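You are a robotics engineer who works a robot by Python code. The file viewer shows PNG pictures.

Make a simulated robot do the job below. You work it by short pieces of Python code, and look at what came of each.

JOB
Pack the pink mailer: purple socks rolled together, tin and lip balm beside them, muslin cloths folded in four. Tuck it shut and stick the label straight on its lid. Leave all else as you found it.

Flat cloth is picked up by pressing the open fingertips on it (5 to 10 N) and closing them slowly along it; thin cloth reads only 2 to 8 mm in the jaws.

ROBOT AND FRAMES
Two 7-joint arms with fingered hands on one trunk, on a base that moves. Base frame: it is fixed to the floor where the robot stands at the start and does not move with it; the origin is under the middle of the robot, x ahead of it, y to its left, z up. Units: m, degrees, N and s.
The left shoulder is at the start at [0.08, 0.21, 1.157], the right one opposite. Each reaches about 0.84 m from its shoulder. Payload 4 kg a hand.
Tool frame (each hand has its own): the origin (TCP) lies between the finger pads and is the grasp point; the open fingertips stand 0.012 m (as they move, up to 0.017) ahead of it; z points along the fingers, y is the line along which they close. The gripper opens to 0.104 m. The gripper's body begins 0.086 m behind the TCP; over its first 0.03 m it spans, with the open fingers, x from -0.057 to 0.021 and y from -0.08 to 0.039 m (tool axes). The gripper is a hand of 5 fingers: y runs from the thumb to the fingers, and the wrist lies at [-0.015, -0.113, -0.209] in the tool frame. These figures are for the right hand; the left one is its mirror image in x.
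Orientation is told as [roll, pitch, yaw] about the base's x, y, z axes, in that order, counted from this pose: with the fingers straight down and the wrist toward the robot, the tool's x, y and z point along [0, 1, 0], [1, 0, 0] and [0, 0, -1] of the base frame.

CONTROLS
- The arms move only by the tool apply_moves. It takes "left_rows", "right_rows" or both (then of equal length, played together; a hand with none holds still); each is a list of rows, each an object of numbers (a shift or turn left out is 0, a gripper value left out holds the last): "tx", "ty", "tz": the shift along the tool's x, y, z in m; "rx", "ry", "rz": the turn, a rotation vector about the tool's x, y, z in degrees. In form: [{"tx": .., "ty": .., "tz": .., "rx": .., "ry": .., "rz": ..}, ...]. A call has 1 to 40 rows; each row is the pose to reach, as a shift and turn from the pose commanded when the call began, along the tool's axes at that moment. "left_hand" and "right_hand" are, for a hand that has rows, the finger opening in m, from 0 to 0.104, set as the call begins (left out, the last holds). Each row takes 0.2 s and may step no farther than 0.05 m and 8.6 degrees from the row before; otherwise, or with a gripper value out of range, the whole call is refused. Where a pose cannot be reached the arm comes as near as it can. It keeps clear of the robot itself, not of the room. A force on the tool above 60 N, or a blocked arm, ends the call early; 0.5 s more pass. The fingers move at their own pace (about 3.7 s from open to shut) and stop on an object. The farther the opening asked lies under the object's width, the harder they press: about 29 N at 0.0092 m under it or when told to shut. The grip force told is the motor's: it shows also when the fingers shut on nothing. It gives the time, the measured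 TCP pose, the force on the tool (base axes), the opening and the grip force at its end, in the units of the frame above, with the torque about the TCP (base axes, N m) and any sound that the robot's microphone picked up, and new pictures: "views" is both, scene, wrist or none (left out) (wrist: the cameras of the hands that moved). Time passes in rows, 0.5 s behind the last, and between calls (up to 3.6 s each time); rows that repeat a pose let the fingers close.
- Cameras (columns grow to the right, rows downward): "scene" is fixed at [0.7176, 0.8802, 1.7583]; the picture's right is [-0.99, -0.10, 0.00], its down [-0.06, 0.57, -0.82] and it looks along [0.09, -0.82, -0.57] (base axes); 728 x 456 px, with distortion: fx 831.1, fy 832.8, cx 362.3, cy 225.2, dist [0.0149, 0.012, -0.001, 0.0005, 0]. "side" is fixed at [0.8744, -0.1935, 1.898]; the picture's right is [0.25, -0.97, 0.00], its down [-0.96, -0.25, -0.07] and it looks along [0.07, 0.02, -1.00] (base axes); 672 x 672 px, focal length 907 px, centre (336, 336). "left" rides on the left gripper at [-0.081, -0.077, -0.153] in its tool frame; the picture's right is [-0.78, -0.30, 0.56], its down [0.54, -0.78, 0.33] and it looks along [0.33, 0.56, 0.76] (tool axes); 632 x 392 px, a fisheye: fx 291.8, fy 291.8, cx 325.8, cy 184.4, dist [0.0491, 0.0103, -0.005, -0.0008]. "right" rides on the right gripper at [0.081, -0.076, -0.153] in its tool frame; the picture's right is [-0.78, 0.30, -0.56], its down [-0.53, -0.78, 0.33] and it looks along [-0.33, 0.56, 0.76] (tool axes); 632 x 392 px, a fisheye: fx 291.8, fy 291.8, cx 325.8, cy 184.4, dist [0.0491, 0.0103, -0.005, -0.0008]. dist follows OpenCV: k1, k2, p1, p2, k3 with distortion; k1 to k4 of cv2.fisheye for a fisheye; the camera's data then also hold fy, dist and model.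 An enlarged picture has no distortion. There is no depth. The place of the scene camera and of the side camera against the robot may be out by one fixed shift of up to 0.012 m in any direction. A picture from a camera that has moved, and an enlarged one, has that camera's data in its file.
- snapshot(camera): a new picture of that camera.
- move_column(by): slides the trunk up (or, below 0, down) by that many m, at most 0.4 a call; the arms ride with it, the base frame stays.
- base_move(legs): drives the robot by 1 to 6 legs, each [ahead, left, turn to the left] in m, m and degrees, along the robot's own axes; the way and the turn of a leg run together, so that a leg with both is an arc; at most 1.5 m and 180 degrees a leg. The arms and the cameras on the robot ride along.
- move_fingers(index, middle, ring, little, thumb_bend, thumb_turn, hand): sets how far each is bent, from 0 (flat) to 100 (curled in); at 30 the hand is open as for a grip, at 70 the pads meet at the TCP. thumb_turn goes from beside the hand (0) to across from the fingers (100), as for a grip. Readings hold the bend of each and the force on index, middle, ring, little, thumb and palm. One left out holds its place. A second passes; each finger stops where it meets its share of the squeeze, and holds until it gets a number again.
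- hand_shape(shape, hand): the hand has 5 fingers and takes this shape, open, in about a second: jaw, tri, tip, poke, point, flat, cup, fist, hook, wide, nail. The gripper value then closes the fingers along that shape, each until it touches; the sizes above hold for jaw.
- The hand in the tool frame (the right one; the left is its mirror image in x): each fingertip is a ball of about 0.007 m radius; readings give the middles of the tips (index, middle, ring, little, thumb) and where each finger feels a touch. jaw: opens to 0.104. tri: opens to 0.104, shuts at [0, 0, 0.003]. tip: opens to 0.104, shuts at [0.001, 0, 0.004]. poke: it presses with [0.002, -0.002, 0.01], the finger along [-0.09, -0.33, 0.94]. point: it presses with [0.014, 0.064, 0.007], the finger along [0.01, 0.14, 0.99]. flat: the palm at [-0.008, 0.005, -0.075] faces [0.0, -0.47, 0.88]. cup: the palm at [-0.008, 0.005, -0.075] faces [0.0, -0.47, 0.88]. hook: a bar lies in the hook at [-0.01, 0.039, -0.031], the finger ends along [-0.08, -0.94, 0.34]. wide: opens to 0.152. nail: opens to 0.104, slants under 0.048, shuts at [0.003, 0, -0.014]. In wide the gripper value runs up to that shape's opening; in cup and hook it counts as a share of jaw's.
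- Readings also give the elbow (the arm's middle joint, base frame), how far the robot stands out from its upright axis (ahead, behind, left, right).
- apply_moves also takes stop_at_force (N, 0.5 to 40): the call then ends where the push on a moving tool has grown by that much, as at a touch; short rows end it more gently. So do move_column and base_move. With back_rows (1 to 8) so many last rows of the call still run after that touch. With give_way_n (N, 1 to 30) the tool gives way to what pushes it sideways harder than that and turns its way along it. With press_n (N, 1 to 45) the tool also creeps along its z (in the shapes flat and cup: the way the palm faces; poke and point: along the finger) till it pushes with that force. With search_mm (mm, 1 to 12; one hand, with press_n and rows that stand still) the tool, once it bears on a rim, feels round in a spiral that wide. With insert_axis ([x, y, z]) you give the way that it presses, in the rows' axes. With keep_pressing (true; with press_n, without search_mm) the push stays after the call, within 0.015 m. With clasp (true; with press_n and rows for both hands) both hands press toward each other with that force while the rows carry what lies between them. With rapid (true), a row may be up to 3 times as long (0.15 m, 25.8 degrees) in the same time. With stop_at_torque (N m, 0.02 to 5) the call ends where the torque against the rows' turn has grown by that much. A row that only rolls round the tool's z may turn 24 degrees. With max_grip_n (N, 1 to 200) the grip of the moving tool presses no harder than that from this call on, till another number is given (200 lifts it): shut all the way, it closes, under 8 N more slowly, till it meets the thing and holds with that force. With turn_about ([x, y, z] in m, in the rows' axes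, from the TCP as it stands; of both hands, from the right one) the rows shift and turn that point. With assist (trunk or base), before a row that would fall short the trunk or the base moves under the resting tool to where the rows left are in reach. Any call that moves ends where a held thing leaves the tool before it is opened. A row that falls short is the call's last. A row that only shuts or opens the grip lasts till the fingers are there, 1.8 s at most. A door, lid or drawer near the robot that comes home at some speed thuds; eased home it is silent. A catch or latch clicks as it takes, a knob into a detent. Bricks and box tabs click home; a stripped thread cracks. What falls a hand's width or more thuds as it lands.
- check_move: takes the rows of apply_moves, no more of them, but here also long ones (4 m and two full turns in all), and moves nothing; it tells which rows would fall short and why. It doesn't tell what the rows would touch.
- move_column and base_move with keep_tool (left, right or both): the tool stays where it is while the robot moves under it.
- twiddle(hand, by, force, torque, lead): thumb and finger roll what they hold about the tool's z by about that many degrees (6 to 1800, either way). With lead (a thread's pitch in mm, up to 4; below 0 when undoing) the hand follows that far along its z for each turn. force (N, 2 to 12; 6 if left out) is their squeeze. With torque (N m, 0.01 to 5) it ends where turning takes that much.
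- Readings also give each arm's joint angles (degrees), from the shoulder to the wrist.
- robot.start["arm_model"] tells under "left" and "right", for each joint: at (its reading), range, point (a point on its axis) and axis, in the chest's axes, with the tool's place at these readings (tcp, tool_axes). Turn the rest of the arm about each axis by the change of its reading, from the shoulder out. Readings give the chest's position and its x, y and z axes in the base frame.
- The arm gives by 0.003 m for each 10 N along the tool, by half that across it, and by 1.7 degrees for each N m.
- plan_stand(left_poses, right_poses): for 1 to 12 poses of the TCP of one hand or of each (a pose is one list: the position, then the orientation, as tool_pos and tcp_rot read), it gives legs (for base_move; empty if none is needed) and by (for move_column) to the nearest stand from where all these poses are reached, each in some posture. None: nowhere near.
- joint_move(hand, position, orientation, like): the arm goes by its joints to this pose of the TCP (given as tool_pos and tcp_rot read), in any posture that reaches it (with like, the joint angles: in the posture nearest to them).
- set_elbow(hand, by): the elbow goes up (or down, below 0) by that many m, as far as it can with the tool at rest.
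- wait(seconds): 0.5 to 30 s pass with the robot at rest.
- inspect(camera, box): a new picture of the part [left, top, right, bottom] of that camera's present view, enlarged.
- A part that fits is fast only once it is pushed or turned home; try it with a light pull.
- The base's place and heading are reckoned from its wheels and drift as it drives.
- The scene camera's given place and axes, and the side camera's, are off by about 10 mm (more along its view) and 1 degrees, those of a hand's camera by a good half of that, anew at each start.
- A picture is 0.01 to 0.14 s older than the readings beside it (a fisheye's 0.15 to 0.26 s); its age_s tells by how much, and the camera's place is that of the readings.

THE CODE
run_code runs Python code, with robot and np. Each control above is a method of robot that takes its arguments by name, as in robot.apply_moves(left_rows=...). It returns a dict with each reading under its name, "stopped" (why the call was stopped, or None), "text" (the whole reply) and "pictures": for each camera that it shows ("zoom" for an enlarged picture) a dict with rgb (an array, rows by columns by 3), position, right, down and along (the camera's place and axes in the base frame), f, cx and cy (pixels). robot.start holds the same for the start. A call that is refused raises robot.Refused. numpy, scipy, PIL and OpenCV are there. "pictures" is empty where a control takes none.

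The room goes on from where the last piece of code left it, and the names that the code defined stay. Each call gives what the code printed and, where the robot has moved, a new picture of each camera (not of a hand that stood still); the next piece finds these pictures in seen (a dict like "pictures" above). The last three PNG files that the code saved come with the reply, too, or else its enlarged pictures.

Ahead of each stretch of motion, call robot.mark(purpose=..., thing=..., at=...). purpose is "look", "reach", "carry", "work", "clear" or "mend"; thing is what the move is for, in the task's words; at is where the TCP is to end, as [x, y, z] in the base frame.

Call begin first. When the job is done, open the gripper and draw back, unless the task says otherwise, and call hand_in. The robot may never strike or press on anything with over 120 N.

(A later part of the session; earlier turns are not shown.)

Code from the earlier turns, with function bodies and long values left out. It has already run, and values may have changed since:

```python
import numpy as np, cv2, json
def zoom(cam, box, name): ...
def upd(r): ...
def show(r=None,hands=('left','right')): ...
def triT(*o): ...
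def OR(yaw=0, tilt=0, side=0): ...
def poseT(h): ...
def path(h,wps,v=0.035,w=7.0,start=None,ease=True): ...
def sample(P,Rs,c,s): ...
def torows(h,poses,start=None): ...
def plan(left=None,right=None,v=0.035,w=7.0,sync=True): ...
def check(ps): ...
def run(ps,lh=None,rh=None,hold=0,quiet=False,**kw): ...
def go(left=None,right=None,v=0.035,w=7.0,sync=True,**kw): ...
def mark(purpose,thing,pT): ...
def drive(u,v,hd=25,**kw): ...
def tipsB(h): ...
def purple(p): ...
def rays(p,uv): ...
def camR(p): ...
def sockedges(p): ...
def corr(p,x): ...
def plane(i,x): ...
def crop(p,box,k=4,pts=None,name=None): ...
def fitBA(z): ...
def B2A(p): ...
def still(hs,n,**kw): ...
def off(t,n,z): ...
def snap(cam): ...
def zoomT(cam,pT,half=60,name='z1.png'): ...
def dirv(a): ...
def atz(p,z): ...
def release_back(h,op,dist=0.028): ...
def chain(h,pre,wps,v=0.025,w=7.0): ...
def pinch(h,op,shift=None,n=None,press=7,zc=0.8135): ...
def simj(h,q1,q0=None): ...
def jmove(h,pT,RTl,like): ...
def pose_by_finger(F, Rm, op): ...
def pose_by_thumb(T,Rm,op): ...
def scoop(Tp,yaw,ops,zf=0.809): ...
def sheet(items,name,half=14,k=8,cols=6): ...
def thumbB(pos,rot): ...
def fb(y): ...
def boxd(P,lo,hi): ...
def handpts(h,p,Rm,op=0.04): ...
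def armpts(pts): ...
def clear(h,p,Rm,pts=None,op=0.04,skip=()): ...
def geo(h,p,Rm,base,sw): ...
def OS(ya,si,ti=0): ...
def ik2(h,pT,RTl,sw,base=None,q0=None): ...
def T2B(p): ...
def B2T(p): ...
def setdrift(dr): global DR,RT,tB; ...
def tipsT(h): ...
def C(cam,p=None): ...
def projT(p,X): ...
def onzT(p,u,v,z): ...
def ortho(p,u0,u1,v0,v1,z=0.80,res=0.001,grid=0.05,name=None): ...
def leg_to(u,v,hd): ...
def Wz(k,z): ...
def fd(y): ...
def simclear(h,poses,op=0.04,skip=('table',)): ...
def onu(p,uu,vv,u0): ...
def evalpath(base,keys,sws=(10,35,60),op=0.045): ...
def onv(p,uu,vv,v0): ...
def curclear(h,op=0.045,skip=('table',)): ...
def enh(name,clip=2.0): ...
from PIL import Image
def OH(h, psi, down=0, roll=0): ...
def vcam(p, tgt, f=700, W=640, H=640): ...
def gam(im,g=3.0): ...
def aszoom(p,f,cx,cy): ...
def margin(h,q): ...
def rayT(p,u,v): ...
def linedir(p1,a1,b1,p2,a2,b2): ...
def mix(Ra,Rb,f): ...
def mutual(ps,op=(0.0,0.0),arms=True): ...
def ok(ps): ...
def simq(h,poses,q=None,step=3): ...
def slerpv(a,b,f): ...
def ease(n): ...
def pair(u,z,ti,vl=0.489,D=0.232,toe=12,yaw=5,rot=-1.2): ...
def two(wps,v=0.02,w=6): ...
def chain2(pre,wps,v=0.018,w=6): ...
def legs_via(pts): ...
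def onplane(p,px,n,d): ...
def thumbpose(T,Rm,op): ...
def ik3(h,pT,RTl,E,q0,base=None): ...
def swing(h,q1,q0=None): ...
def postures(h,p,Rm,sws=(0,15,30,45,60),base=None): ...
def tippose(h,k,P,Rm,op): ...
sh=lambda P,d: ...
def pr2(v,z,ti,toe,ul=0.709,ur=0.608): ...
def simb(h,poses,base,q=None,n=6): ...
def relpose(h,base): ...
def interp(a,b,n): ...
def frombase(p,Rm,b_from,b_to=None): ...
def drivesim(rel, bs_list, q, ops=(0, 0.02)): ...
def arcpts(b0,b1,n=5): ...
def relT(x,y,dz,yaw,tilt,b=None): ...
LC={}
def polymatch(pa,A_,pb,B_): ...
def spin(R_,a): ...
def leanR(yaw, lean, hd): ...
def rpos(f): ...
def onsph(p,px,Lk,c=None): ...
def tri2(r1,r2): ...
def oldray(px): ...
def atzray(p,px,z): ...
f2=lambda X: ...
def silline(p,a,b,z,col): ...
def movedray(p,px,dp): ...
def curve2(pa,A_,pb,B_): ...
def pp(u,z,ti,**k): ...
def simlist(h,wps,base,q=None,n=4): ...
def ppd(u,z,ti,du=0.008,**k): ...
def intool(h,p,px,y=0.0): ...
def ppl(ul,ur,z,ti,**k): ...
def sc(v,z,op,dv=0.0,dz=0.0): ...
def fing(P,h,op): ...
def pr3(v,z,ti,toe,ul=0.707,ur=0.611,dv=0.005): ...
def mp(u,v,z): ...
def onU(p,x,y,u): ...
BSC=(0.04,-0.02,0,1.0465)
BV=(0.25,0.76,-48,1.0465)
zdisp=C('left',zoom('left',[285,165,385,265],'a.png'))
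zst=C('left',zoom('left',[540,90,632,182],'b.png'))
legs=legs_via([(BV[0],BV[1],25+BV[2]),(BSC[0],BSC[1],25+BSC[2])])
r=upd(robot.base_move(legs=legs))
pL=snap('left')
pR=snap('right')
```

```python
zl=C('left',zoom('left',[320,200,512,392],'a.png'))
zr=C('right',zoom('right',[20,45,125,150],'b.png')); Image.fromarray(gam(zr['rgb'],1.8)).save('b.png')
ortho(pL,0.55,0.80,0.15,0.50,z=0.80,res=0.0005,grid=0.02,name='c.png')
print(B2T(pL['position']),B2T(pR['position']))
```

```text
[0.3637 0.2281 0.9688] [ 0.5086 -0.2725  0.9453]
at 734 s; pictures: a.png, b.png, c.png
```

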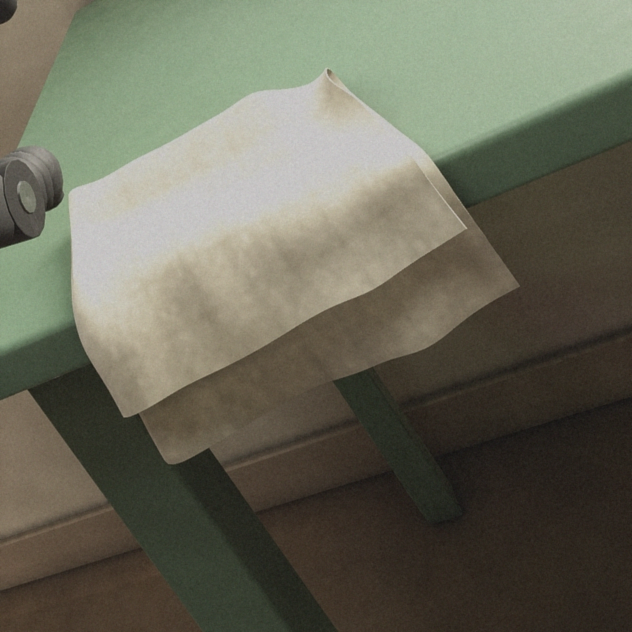

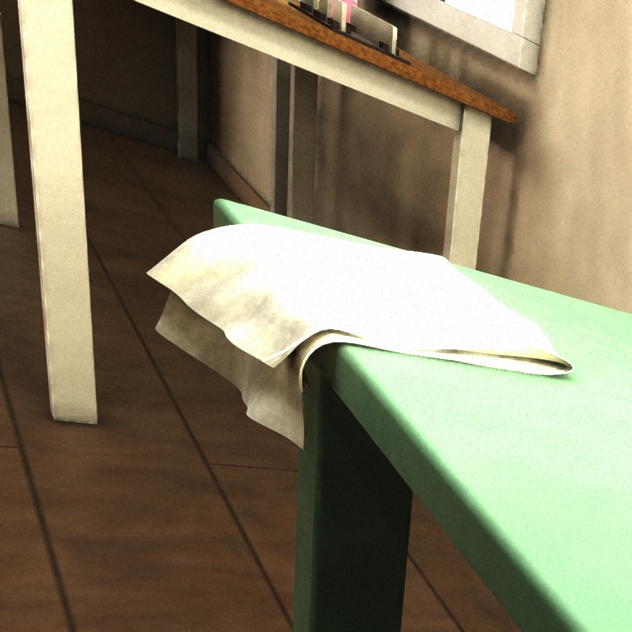

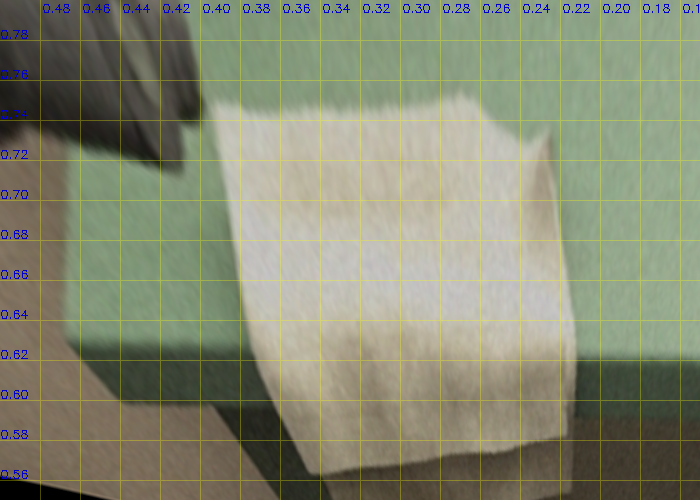

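```python
for nm,a,b in [('L4 corner',(467,229),(275,367)),('L3 corner',(520,286),(303,448)),('far top corner',(328,70),(573,368)),('L4 fold hem',(125,416),(147,273)),('L3 fold hem',(172,463),(156,329)),('far fold corner',(70,191),(445,257))]:
    print(nm,triT((zl,*a),(zr,*b)))
print('table corner',triT((pL,571/2,689/2),(zr,216,202)))
for px in [(440,163),(630,68),(5,365),(70,330)]: print('edge L',onzT(zl,*px,0.80).round(4))
for px in [(340,355),(450,470),(600,610)]: print('edge R',onzT(zr,*px,0.80).round(4))
for px in [(470,207),(630,142),(5,399),(80,366)]: print('under L',onU(zl,*px,0.622).round(4))
```

```text
L4 corner (array([0.6052, 0.2157, 0.7828]), [0.0007, 0.0007])
L3 corner (array([0.6129, 0.2103, 0.7477]), [0.0006, 0.0006])
far top corner (array([0.7139, 0.2254, 0.8076]), [0.0002, 0.0002])
L4 fold hem (array([0.5939, 0.3624, 0.7737]), [0.0003, 0.0003])
L3 fold hem (array([0.5953, 0.3582, 0.7463]), [0.0001, 0.0001])
far fold corner (array([0.7019, 0.3731, 0.8199]), [0.0009, 0.0009])
table corner (array([0.6324, 0.4656, 0.7984]), [0.0015, 0.0015])
edge L [0.6184 0.2105 0.8   ]
edge L [0.6227 0.1409 0.8   ]
edge L [0.6159 0.4089 0.8   ]
edge L [0.6194 0.3748 0.8   ]
edge R [0.6197 0.1965 0.8   ]
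edge R [0.62   0.0755 0.8   ]
edge R [ 0.6246 -0.0335  0.8   ]
under L [0.622  0.2096 0.7766]
under L [0.622  0.1528 0.7751]
under L [0.622  0.4238 0.7808]
under L [0.622  0.3825 0.7809]
at 734 s; pictures: none, as the robot has not moved
```

```python
Rk=OR(0,62,-4)
def fp(u,v,z,R=Rk): return tippose('left',1,(u,v,z),R,0.104)
wps=[fp(0.612,0.295,0.90,OR(0,58,-4)),fp(0.628,0.293,0.86),fp(0.641,0.293,0.837),fp(0.657,0.293,0.824)]
ps=plan(left=wps,v=0.012,w=4); n0=len(ps['left'])
ps={'left':chain('left',ps['left'],[fp(0.661,0.293,0.8135),fp(0.661,0.329,0.8135)],v=0.005)}
print(n0,len(ps['left']),simq('left',ps['left']))
mark('mend','beige muslin cloth',ps['left'][-1][0])
if ok(ps): run(ps,lh=0.104,hold=1)
print(np.round(tipsT('left'),4))
pL=snap('left'); Image.fromarray(pL['rgb']).resize((1264,784),Image.LANCZOS).save('a.png')
zr2=C('right',zoom('right',[20,45,125,150],'b.png')); Image.fromarray(gam(zr2['rgb'],1.8)).save('b.png')
```

```text
17 28 [[50, 10, -14, 125, 49, -57, -29], [49, 4, -16, 120, 54, -47, -40], [48, 0, -17, 114, 63, -38, -53], [47, -2, -18, 106, 79, -32, -71], [46, -1, -19, 98, 97, -29, -91], [45, 2, -20, 90, 107, -27, -102], [44, 3, -21, 86, 112, -27, -108], [45, 4, -20, 85, 112, -29, -107], [46, 5, -19, 84, 111, -31, -106], [47, 6, -18, 83, 111, -32, -105], [47, 6, -18, 83, 111, -32, -105]]
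t 740.4 stopped: None
  left T [0.6288 0.3186 0.7634] rot [-4.2, -61.8, 25.3] F [-3.5, 0.5, -2.9] open 0.0988 grip 0.0 ff [0.0, 0.0, 0.0, 0.0, 0.0, 0.1] elbowT [0.1253 0.206  0.747 ] q [45.3, 6.0, -16.3, 83.3, 109.8, -33.1, -103.8]
  base T [ 0.0425 -0.014 ] 24.2 chest z 1.0471
    ["left joints allow a turn about the tool's z of: [310.0, -30.0]"]
[[0.6594 0.3121 0.8146]
 [0.6609 0.3299 0.8128]
 [0.659  0.3457 0.8159]
 [0.6416 0.3632 0.8222]
 [0.6033 0.3187 0.7106]]
at 740 s; pictures: scene, left, side, a.png, b.png
```

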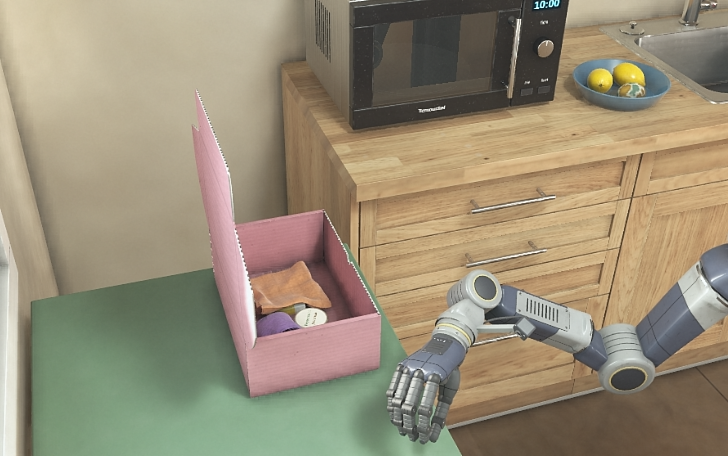

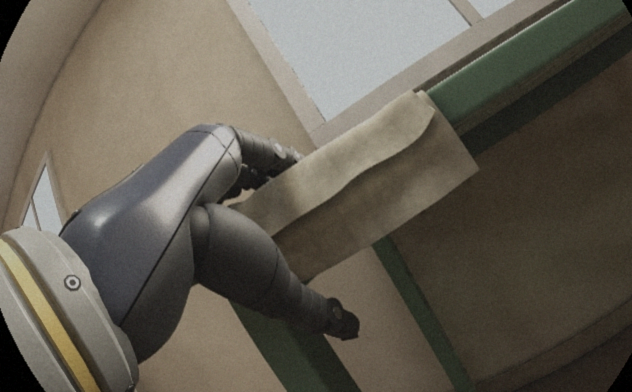

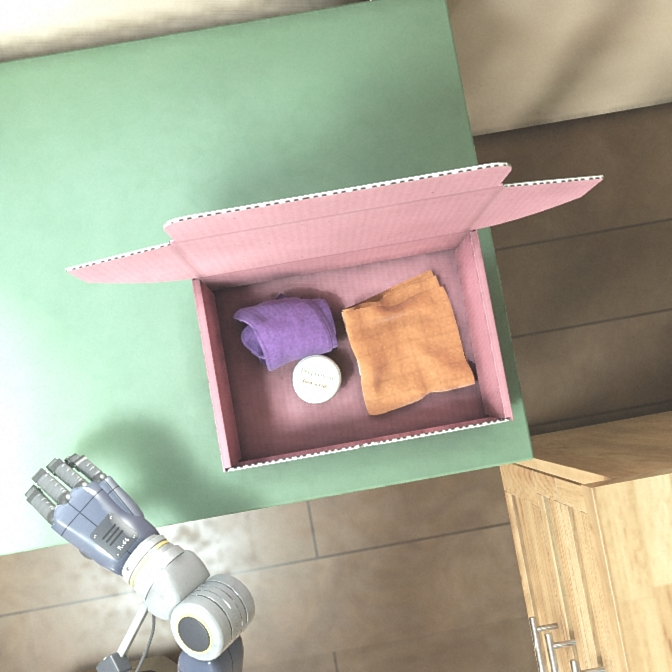

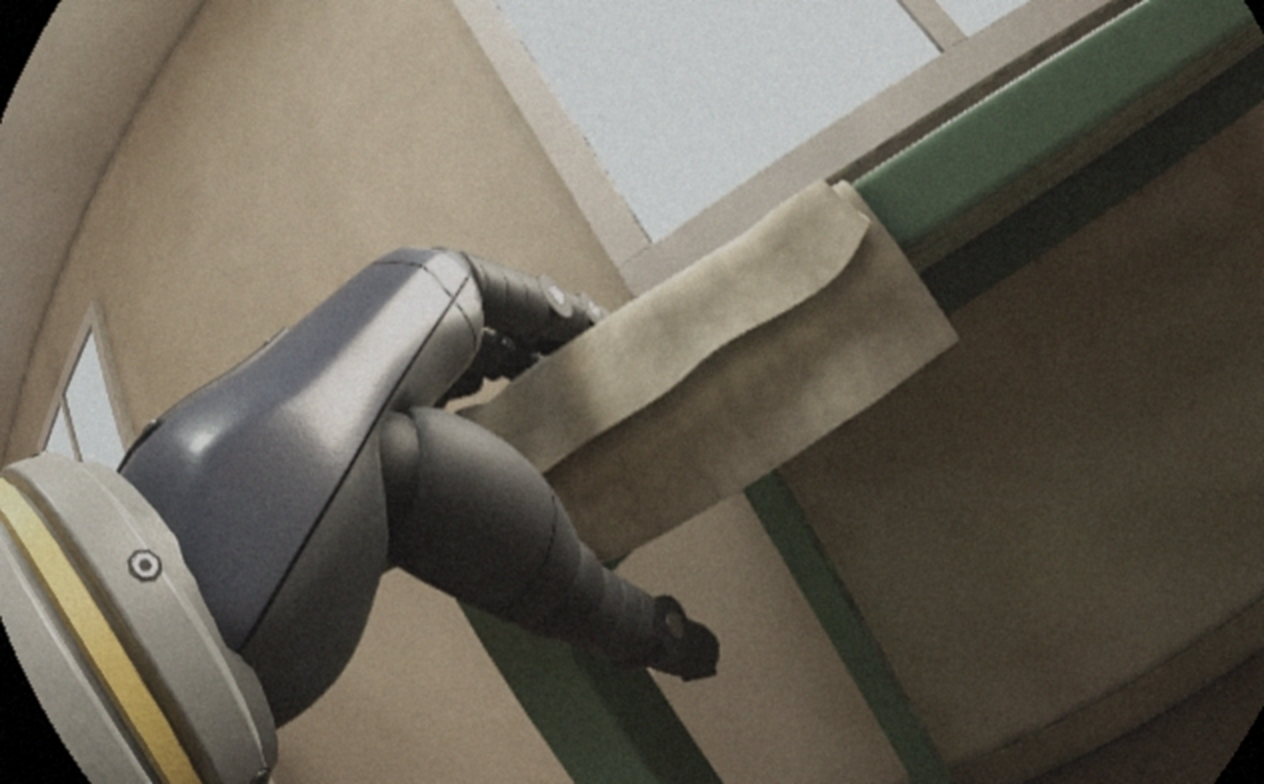

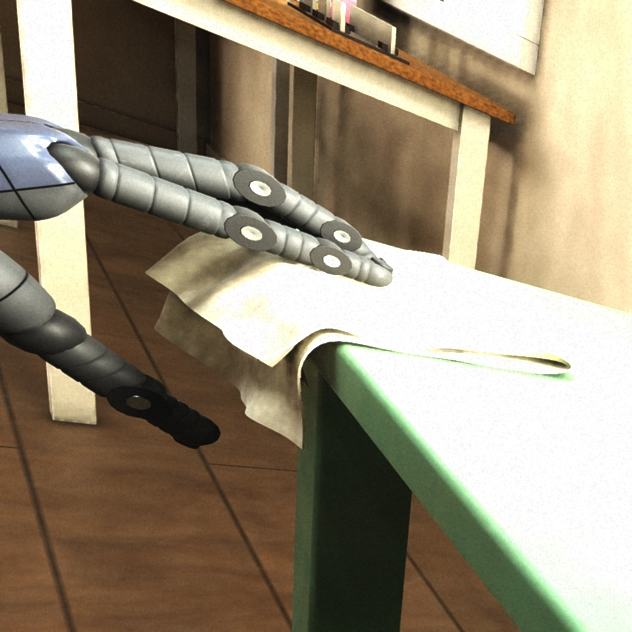

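```python
ps=plan(left=[fp(0.661,0.329,0.8092)],v=0.003)
ps={'left':chain('left',ps['left'],[fp(0.661,0.355,0.8092)],v=0.005)}
mark('mend','beige muslin cloth',ps['left'][-1][0])
if ok(ps): run(ps,hold=1)
print(np.round(tipsT('left'),4))
pL=snap('left'); Image.fromarray(pL['rgb']).resize((1264,784),Image.LANCZOS).save('a.png')
zr2=C('right',zoom('right',[20,45,125,150],'b.png')); Image.fromarray(gam(zr2['rgb'],1.8)).save('b.png')
```

```text
t 742.5 stopped: None
  left T [0.6291 0.3441 0.7595] rot [-3.7, -62.2, 24.8] F [-3.2, -0.1, -1.9] open 0.0988 grip 0.1 ff [0.1, 0.0, 0.1, 0.0, 0.1, 0.1] elbowT [0.1354 0.2157 0.748 ] q [46.9, 8.6, -14.4, 79.6, 110.8, -36.9, -104.6]
  base T [ 0.0425 -0.014 ] 24.2 chest z 1.0471
    ["left joints allow a turn about the tool's z of: [310.0, -330.0]"]
[[0.6594 0.3373 0.8109]
 [0.661  0.3552 0.8091]
 [0.659  0.3709 0.8123]
 [0.6416 0.3884 0.8185]
 [0.604  0.3444 0.7065]]
at 743 s; pictures: scene, left, side, a.png, b.png
```

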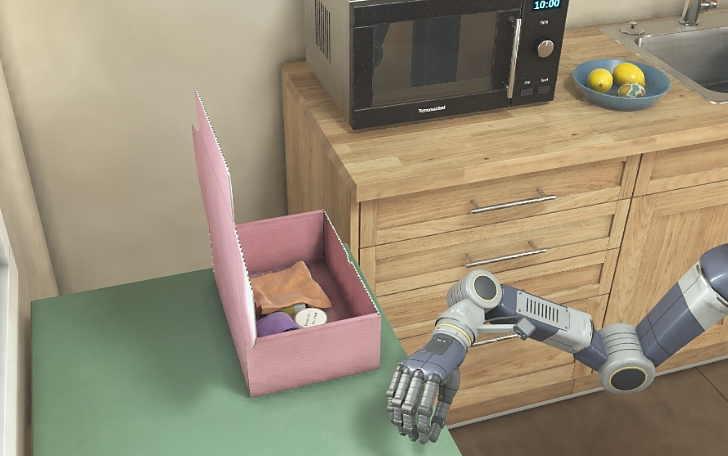

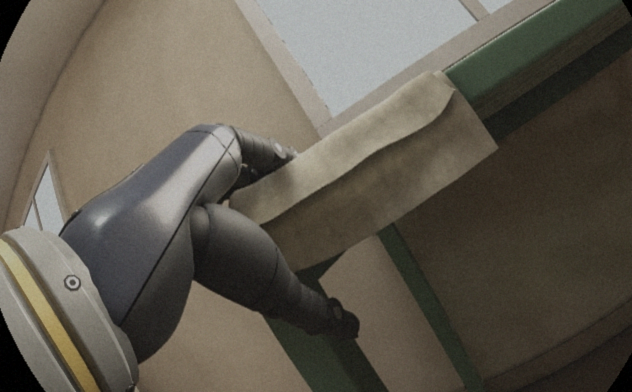

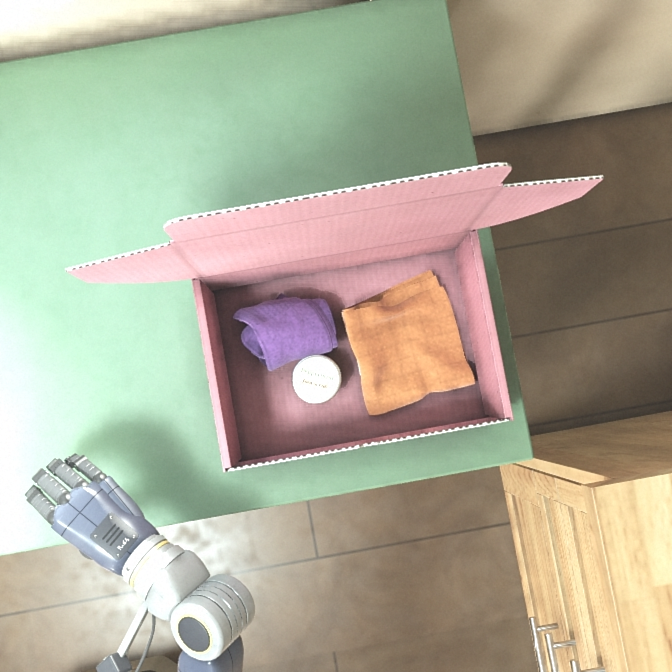

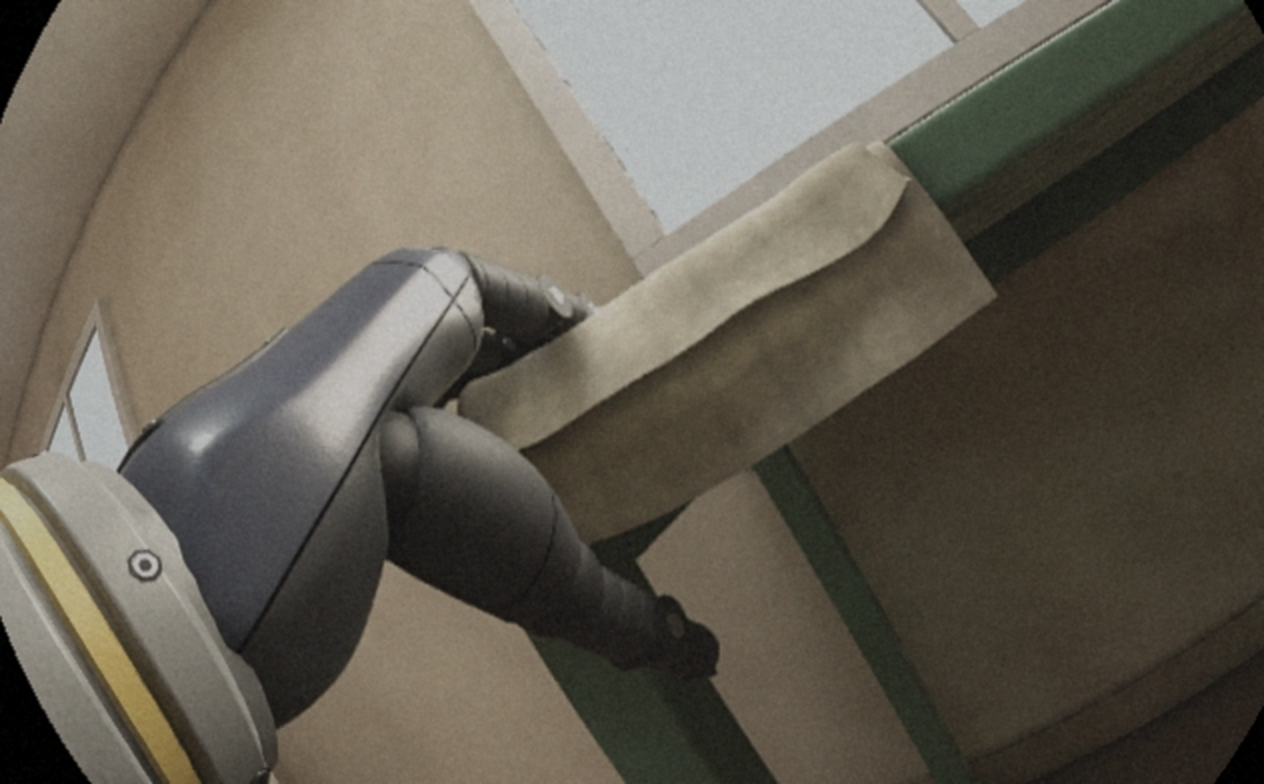

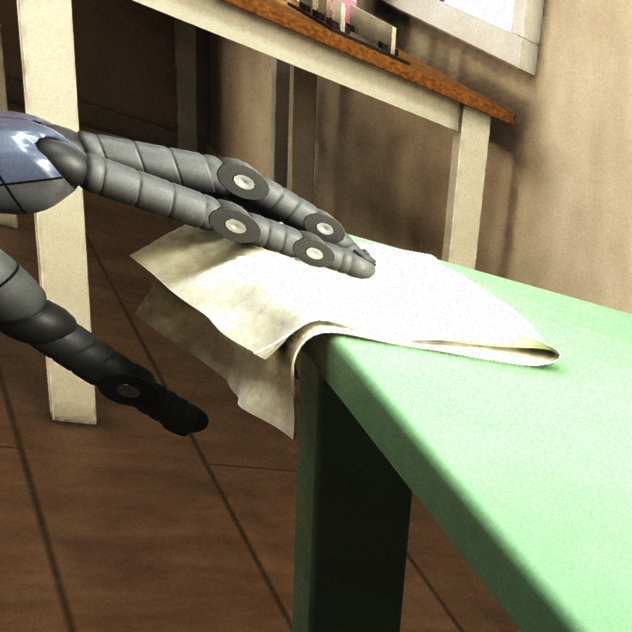

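```python
print('L4 corner',triT((pL,908/2,180/2),(zr2,265,358)))
print('L3 corner',triT((pL,997/2,296/2),(zr2,295,437)))
print('far top corner',onzT(zr2,560,357,0.8076).round(4), 'before',onzT(zr,573,368,0.8076).round(4))
print('far fold',onzT(zr2,435,256,0.8199).round(4),'before',onzT(zr,445,257,0.8199).round(4))
print('fold hem',onzT(zr2,131,256,0.782).round(4), onzT(zr2,137,314,0.755).round(4))
for px in [(460,405),(850,147)]: print('top edge',onU(pL,px[0]/2,px[1]/2,0.615).round(4))
for px in [(525,448),(700,340),(850,255),(600,540),(750,468)]: print('hems',onU(pL,px[0]/2,px[1]/2,0.598).round(4))
print(B2T(pL['position']))
```

```text
L4 corner (array([0.6051, 0.2285, 0.7842]), [0.0016, 0.0016])
L3 corner (array([0.6136, 0.2234, 0.7481]), [0.0, 0.0])
far top corner [0.7146 0.2438 0.8076] before [0.7142 0.2261 0.8076]
far fold [0.6971 0.3714 0.8199] before [0.7035 0.3775 0.8199]
fold hem [0.5884 0.3556 0.782 ] [0.5888 0.3499 0.755 ]
top edge [0.615  0.3804 0.8062]
top edge [0.615  0.2344 0.804 ]
hems [0.598  0.3558 0.7798]
hems [0.598  0.2965 0.779 ]
hems [0.598  0.2535 0.7768]
hems [0.598  0.3495 0.7467]
hems [0.598  0.3023 0.7446]
[0.4532 0.2697 0.7613]
at 743 s; pictures: none, as the robot has not moved
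```

```python
import linecache
ks=sorted([k for k in linecache.cache if k.startswith('code')],key=lambda k:int(k[4:]))
print(len(ks))
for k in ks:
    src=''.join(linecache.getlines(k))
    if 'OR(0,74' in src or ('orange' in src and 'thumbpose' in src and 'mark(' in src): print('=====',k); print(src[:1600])
```

```text
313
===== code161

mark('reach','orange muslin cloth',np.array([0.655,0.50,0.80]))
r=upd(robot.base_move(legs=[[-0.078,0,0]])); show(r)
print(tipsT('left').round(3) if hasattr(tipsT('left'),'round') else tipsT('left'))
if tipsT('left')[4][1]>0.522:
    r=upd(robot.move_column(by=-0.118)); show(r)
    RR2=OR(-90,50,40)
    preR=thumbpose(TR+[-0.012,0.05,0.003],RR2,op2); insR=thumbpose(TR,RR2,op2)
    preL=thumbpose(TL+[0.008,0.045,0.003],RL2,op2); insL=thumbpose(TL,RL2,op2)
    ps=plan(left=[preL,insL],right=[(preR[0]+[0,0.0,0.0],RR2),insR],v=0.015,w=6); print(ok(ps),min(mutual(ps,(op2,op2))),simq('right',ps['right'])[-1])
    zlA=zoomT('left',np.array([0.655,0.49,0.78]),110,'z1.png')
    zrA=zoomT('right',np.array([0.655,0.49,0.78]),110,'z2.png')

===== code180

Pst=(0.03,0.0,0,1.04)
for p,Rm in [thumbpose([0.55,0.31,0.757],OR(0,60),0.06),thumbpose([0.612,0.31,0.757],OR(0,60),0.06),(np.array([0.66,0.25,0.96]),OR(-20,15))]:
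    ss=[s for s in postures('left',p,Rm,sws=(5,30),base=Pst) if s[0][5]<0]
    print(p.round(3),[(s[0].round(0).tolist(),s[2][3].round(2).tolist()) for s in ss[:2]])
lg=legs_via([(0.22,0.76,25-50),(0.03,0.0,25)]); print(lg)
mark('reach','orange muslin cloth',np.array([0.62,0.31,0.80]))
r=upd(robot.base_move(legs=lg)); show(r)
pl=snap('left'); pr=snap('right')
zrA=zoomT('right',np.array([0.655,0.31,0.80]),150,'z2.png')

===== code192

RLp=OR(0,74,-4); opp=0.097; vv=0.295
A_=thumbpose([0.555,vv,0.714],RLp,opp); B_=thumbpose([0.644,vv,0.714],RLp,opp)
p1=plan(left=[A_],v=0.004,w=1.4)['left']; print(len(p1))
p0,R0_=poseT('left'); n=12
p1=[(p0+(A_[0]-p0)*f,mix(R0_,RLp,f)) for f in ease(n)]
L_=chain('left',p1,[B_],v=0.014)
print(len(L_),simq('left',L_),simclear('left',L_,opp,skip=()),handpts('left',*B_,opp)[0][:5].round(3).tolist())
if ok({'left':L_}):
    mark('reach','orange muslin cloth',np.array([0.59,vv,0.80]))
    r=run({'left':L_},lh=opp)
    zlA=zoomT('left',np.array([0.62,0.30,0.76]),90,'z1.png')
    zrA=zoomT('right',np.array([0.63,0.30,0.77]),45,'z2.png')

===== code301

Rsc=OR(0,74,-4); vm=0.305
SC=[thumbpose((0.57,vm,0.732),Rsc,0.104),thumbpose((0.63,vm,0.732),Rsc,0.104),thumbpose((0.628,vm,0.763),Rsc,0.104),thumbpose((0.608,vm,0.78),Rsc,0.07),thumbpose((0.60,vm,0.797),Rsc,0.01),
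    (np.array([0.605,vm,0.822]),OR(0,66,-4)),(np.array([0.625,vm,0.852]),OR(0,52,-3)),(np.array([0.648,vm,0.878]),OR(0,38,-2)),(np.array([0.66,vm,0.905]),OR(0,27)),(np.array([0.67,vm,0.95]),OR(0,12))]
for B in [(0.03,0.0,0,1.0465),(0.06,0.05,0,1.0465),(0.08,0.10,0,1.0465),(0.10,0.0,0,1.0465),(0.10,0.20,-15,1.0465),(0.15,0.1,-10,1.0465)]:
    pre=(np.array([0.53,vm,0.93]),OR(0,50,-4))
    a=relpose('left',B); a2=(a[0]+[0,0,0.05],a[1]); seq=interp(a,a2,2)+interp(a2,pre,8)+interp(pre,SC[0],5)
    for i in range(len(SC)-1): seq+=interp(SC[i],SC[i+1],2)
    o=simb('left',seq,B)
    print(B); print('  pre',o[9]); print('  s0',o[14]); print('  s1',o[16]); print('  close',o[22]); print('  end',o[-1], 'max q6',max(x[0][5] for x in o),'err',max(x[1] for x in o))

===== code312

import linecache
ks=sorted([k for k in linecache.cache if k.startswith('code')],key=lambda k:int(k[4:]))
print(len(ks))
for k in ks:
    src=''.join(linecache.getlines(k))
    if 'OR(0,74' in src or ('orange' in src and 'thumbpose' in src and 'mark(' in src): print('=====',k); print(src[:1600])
at 743 s; pictures: none, as the robot has not moved
```

```python
Rsc=OR(0,74,-4); vv=0.312; opp=0.099
B_=thumbpose([0.644,vv,0.715],Rsc,opp)
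ps=plan(left=[fp(0.659,0.352,0.824,OR(0,65,-4)),B_],v=0.008,w=3)
print(len(ps['left']),simq('left',ps['left']))
mark('reach','beige muslin cloth',(0.602,vv,0.802))
if ok(ps): run(ps)
print(np.round(tipsT('left'),4))
pL=snap('left'); Image.fromarray(pL['rgb']).resize((1264,784),Image.LANCZOS).save('a.png')
zr2=C('right',zoom('right',[10,45,125,160],'b.png')); Image.fromarray(gam(zr2['rgb'],1.5)).save('b.png')
```

```text
8 [[46, 9, -14, 79, 112, -37, -106], [42, 9, -13, 77, 124, -37, -118], [36, 11, -11, 70, 139, -40, -132], [35, 12, -11, 69, 141, -41, -135]]
t 744.7 stopped: None
  left T [0.6575 0.3132 0.7716] rot [-4.9, -74.0, 26.2] F [-4.1, -0.1, -2.0] open 0.0988 grip 0.1 ff [0.1, 0.1, 0.0, 0.1, 0.0, 0.1] elbowT [0.1514 0.2192 0.749 ] q [35.3, 11.3, -10.7, 69.6, 140.8, -40.7, -134.2]
  base T [ 0.0425 -0.014 ] 24.2 chest z 1.0471
    ["left joints allow a turn about the tool's z of: [320.0, -20.0]"]
[[0.6766 0.3069 0.8282]
 [0.6784 0.3248 0.8266]
 [0.6758 0.3405 0.8292]
 [0.6574 0.3579 0.8316]
 [0.6438 0.313  0.7146]]
at 745 s; pictures: scene, left, side, a.png, b.png
```

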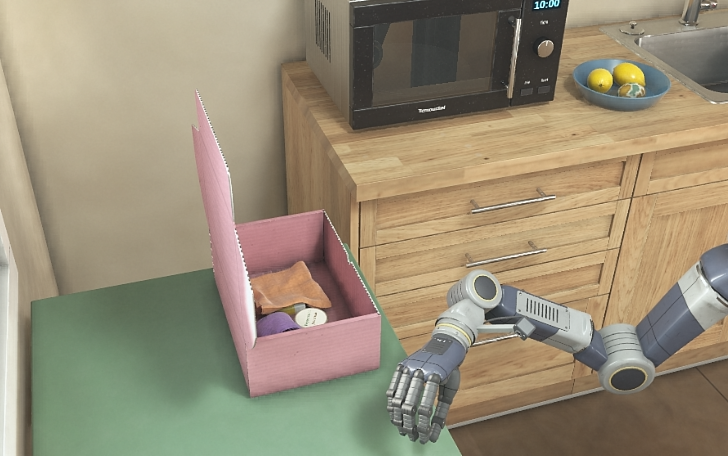

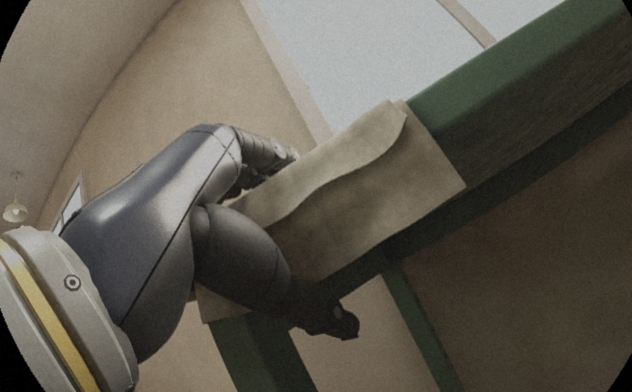

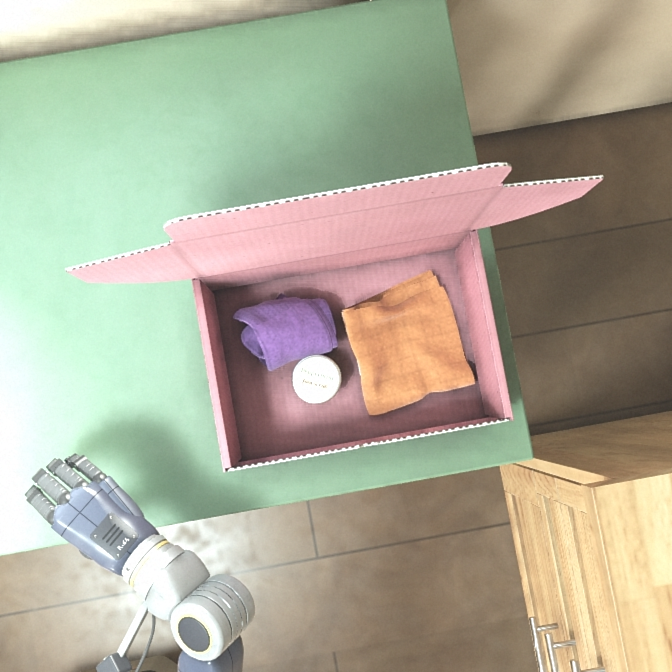

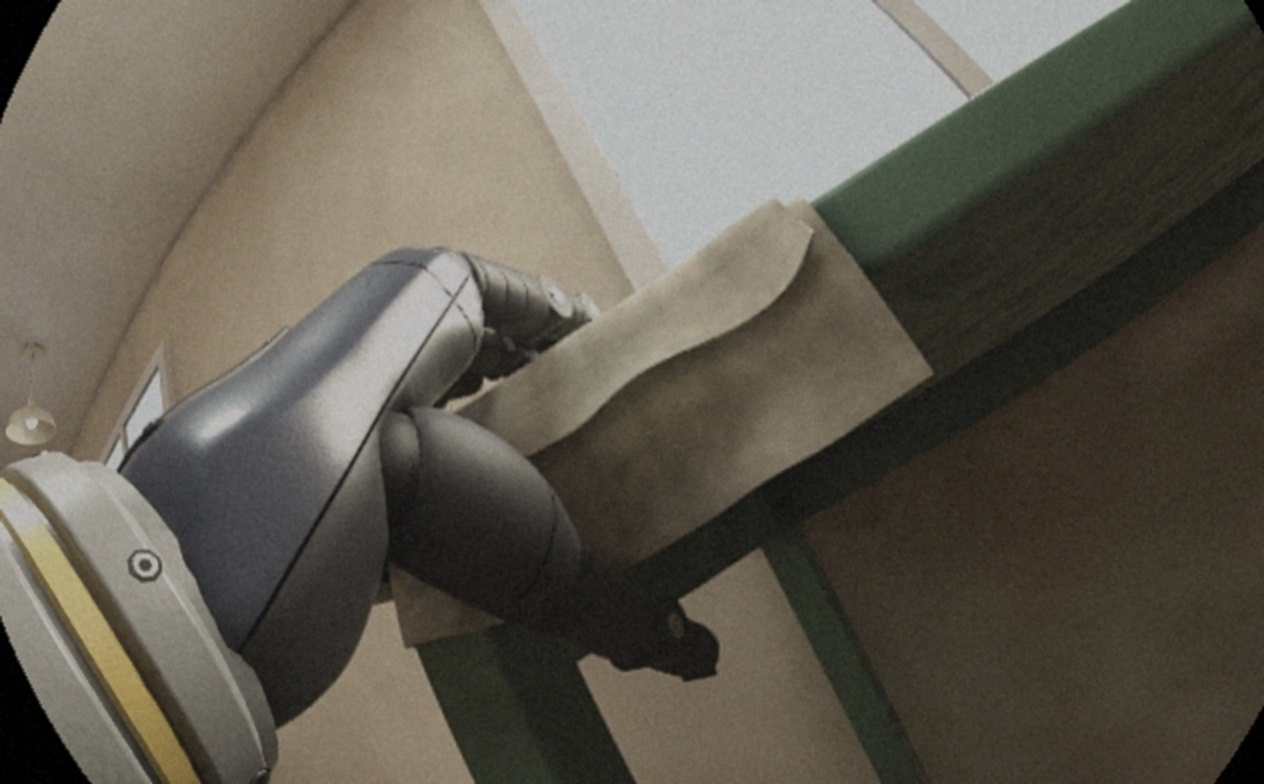

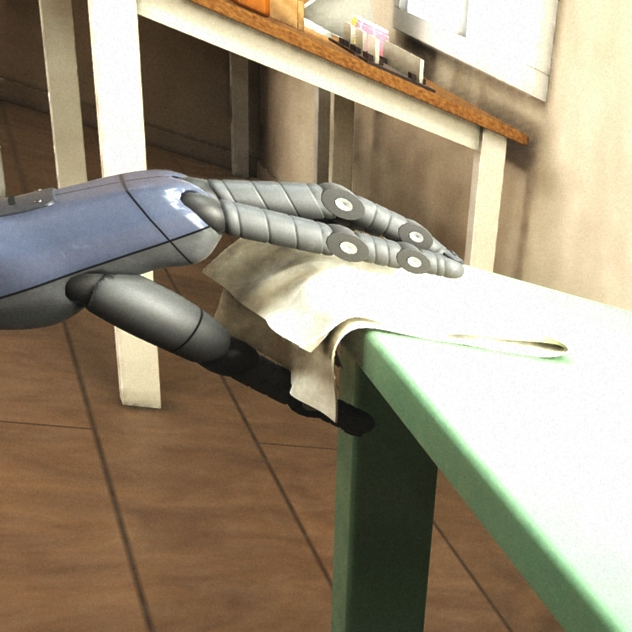

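```python
T_=[(0.643,0.723),(0.639,0.731),(0.634,0.740),(0.629,0.750),(0.624,0.759),(0.617,0.766),(0.610,0.772),(0.605,0.779),(0.602,0.785),(0.601,0.788),(0.600,0.789)]
ops=[max(0.034,opp-0.028*(0.2*(i+1)+0.12)) for i in range(len(T_))]
L_=[thumbpose([a,vv,b],Rsc,o) for (a,b),o in zip(T_,ops)]
print([handpts('left',*x,o)[0][1].round(3)[[0,2]].tolist() for x,o in zip(L_,ops)])
if ok({'left':L_}):
    r=run({'left':L_},lh=0.034)
print(np.round(tipsT('left'),4))
pL=snap('left'); Image.fromarray(gam(pL['rgb'],0.7)).resize((1264,784),Image.LANCZOS).save('a.png')
zr2=C('right',zoom('right',[10,35,125,150],'b.png')); Image.fromarray(gam(zr2['rgb'],1.5)).save('b.png')
```

```text
[[0.674, 0.823], [0.668, 0.826], [0.662, 0.83], [0.655, 0.834], [0.648, 0.838], [0.64, 0.84], [0.631, 0.84], [0.625, 0.842], [0.62, 0.842], [0.618, 0.84], [0.615, 0.836]]
t 747.4 stopped: None
  left T [0.6043 0.3115 0.8137] rot [-3.0, -74.1, 24.4] F [-3.5, 0.2, -2.4] open 0.0336 grip 0.1 ff [0.0, 0.1, 0.1, 0.0, 0.0, 0.0] elbowT [0.1123 0.19   0.747 ] q [40.6, 2.0, -9.8, 87.2, 126.3, -39.5, -118.8]
  base T [ 0.0425 -0.014 ] 24.2 chest z 1.0471
    ["left joints allow a turn about the tool's z of: [310.0, -30.0]"]
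[[0.6147 0.3058 0.835 ]
 [0.6154 0.3219 0.8361]
 [0.6143 0.3382 0.8372]
 [0.603  0.3549 0.8418]
 [0.6001 0.3111 0.7887]]
at 747 s; pictures: scene, left, side, a.png, b.png
```

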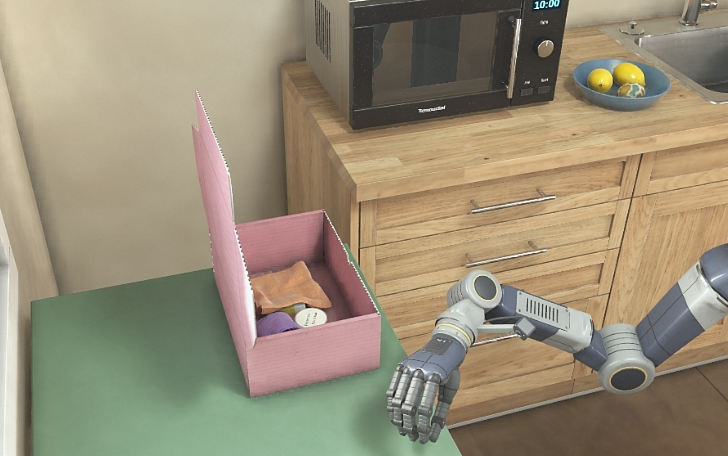

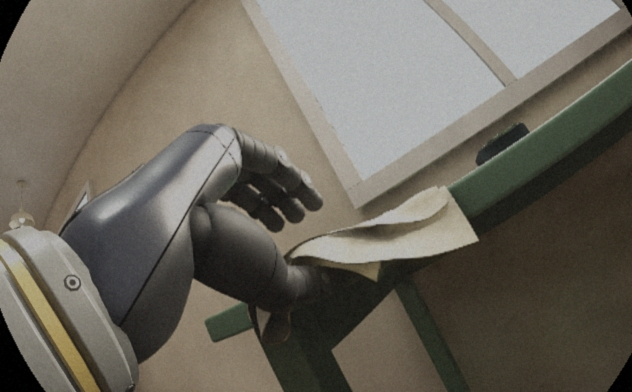

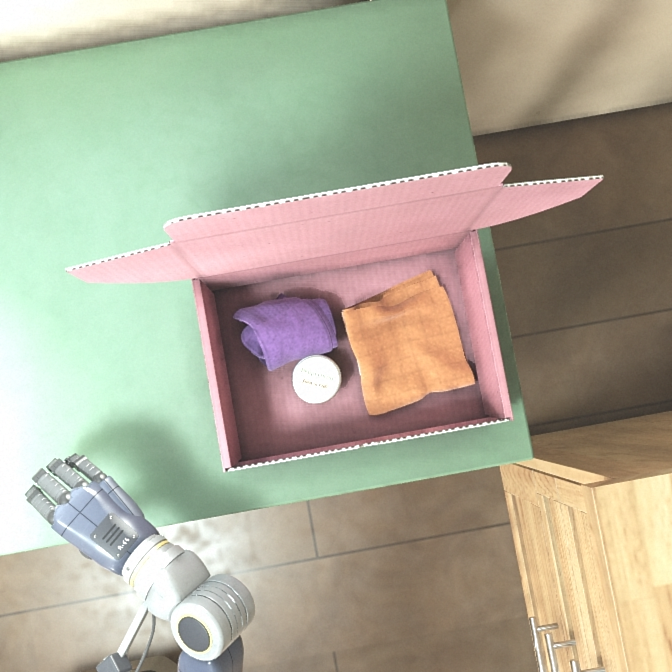

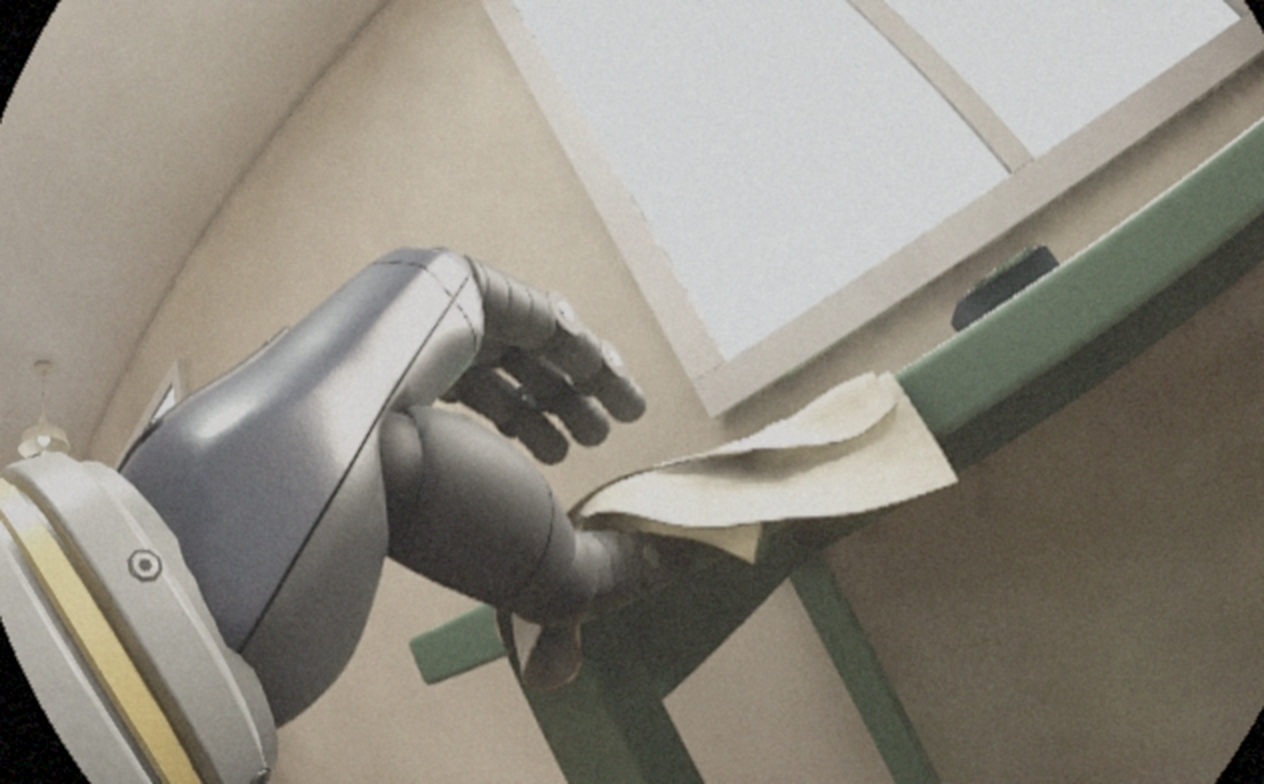

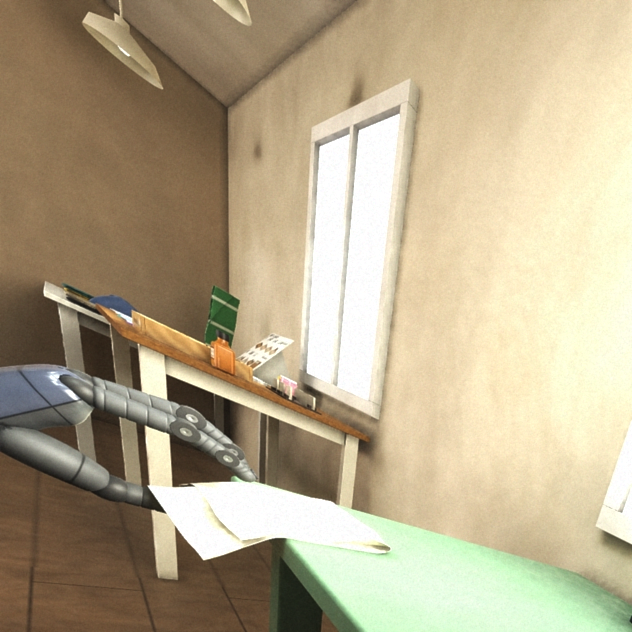

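```python
z=C('left',zoom('left',[270,220,400,350],'a.png'))
im=gam(cv2.GaussianBlur(z['rgb'],(0,0),1.3),0.45); Image.fromarray(im).resize((1000,1000),Image.LANCZOS).save('a.png')
z2=C('left',zoom('left',[295,245,375,325],'b.png'))
im=cv2.GaussianBlur(z2['rgb'].astype(np.float32),(0,0),2.0); im=np.clip(im*3.5,0,255).astype(np.uint8); Image.fromarray(im).resize((900,900),Image.LANCZOS).save('b.png')
print(projT(z2,tipsT('left')[4])*900/632, B2T(z['position']))
```

```text
[[388.6179 260.4429]] [0.4321 0.237  0.779 ]
at 747 s; pictures: a.png, b.png
```

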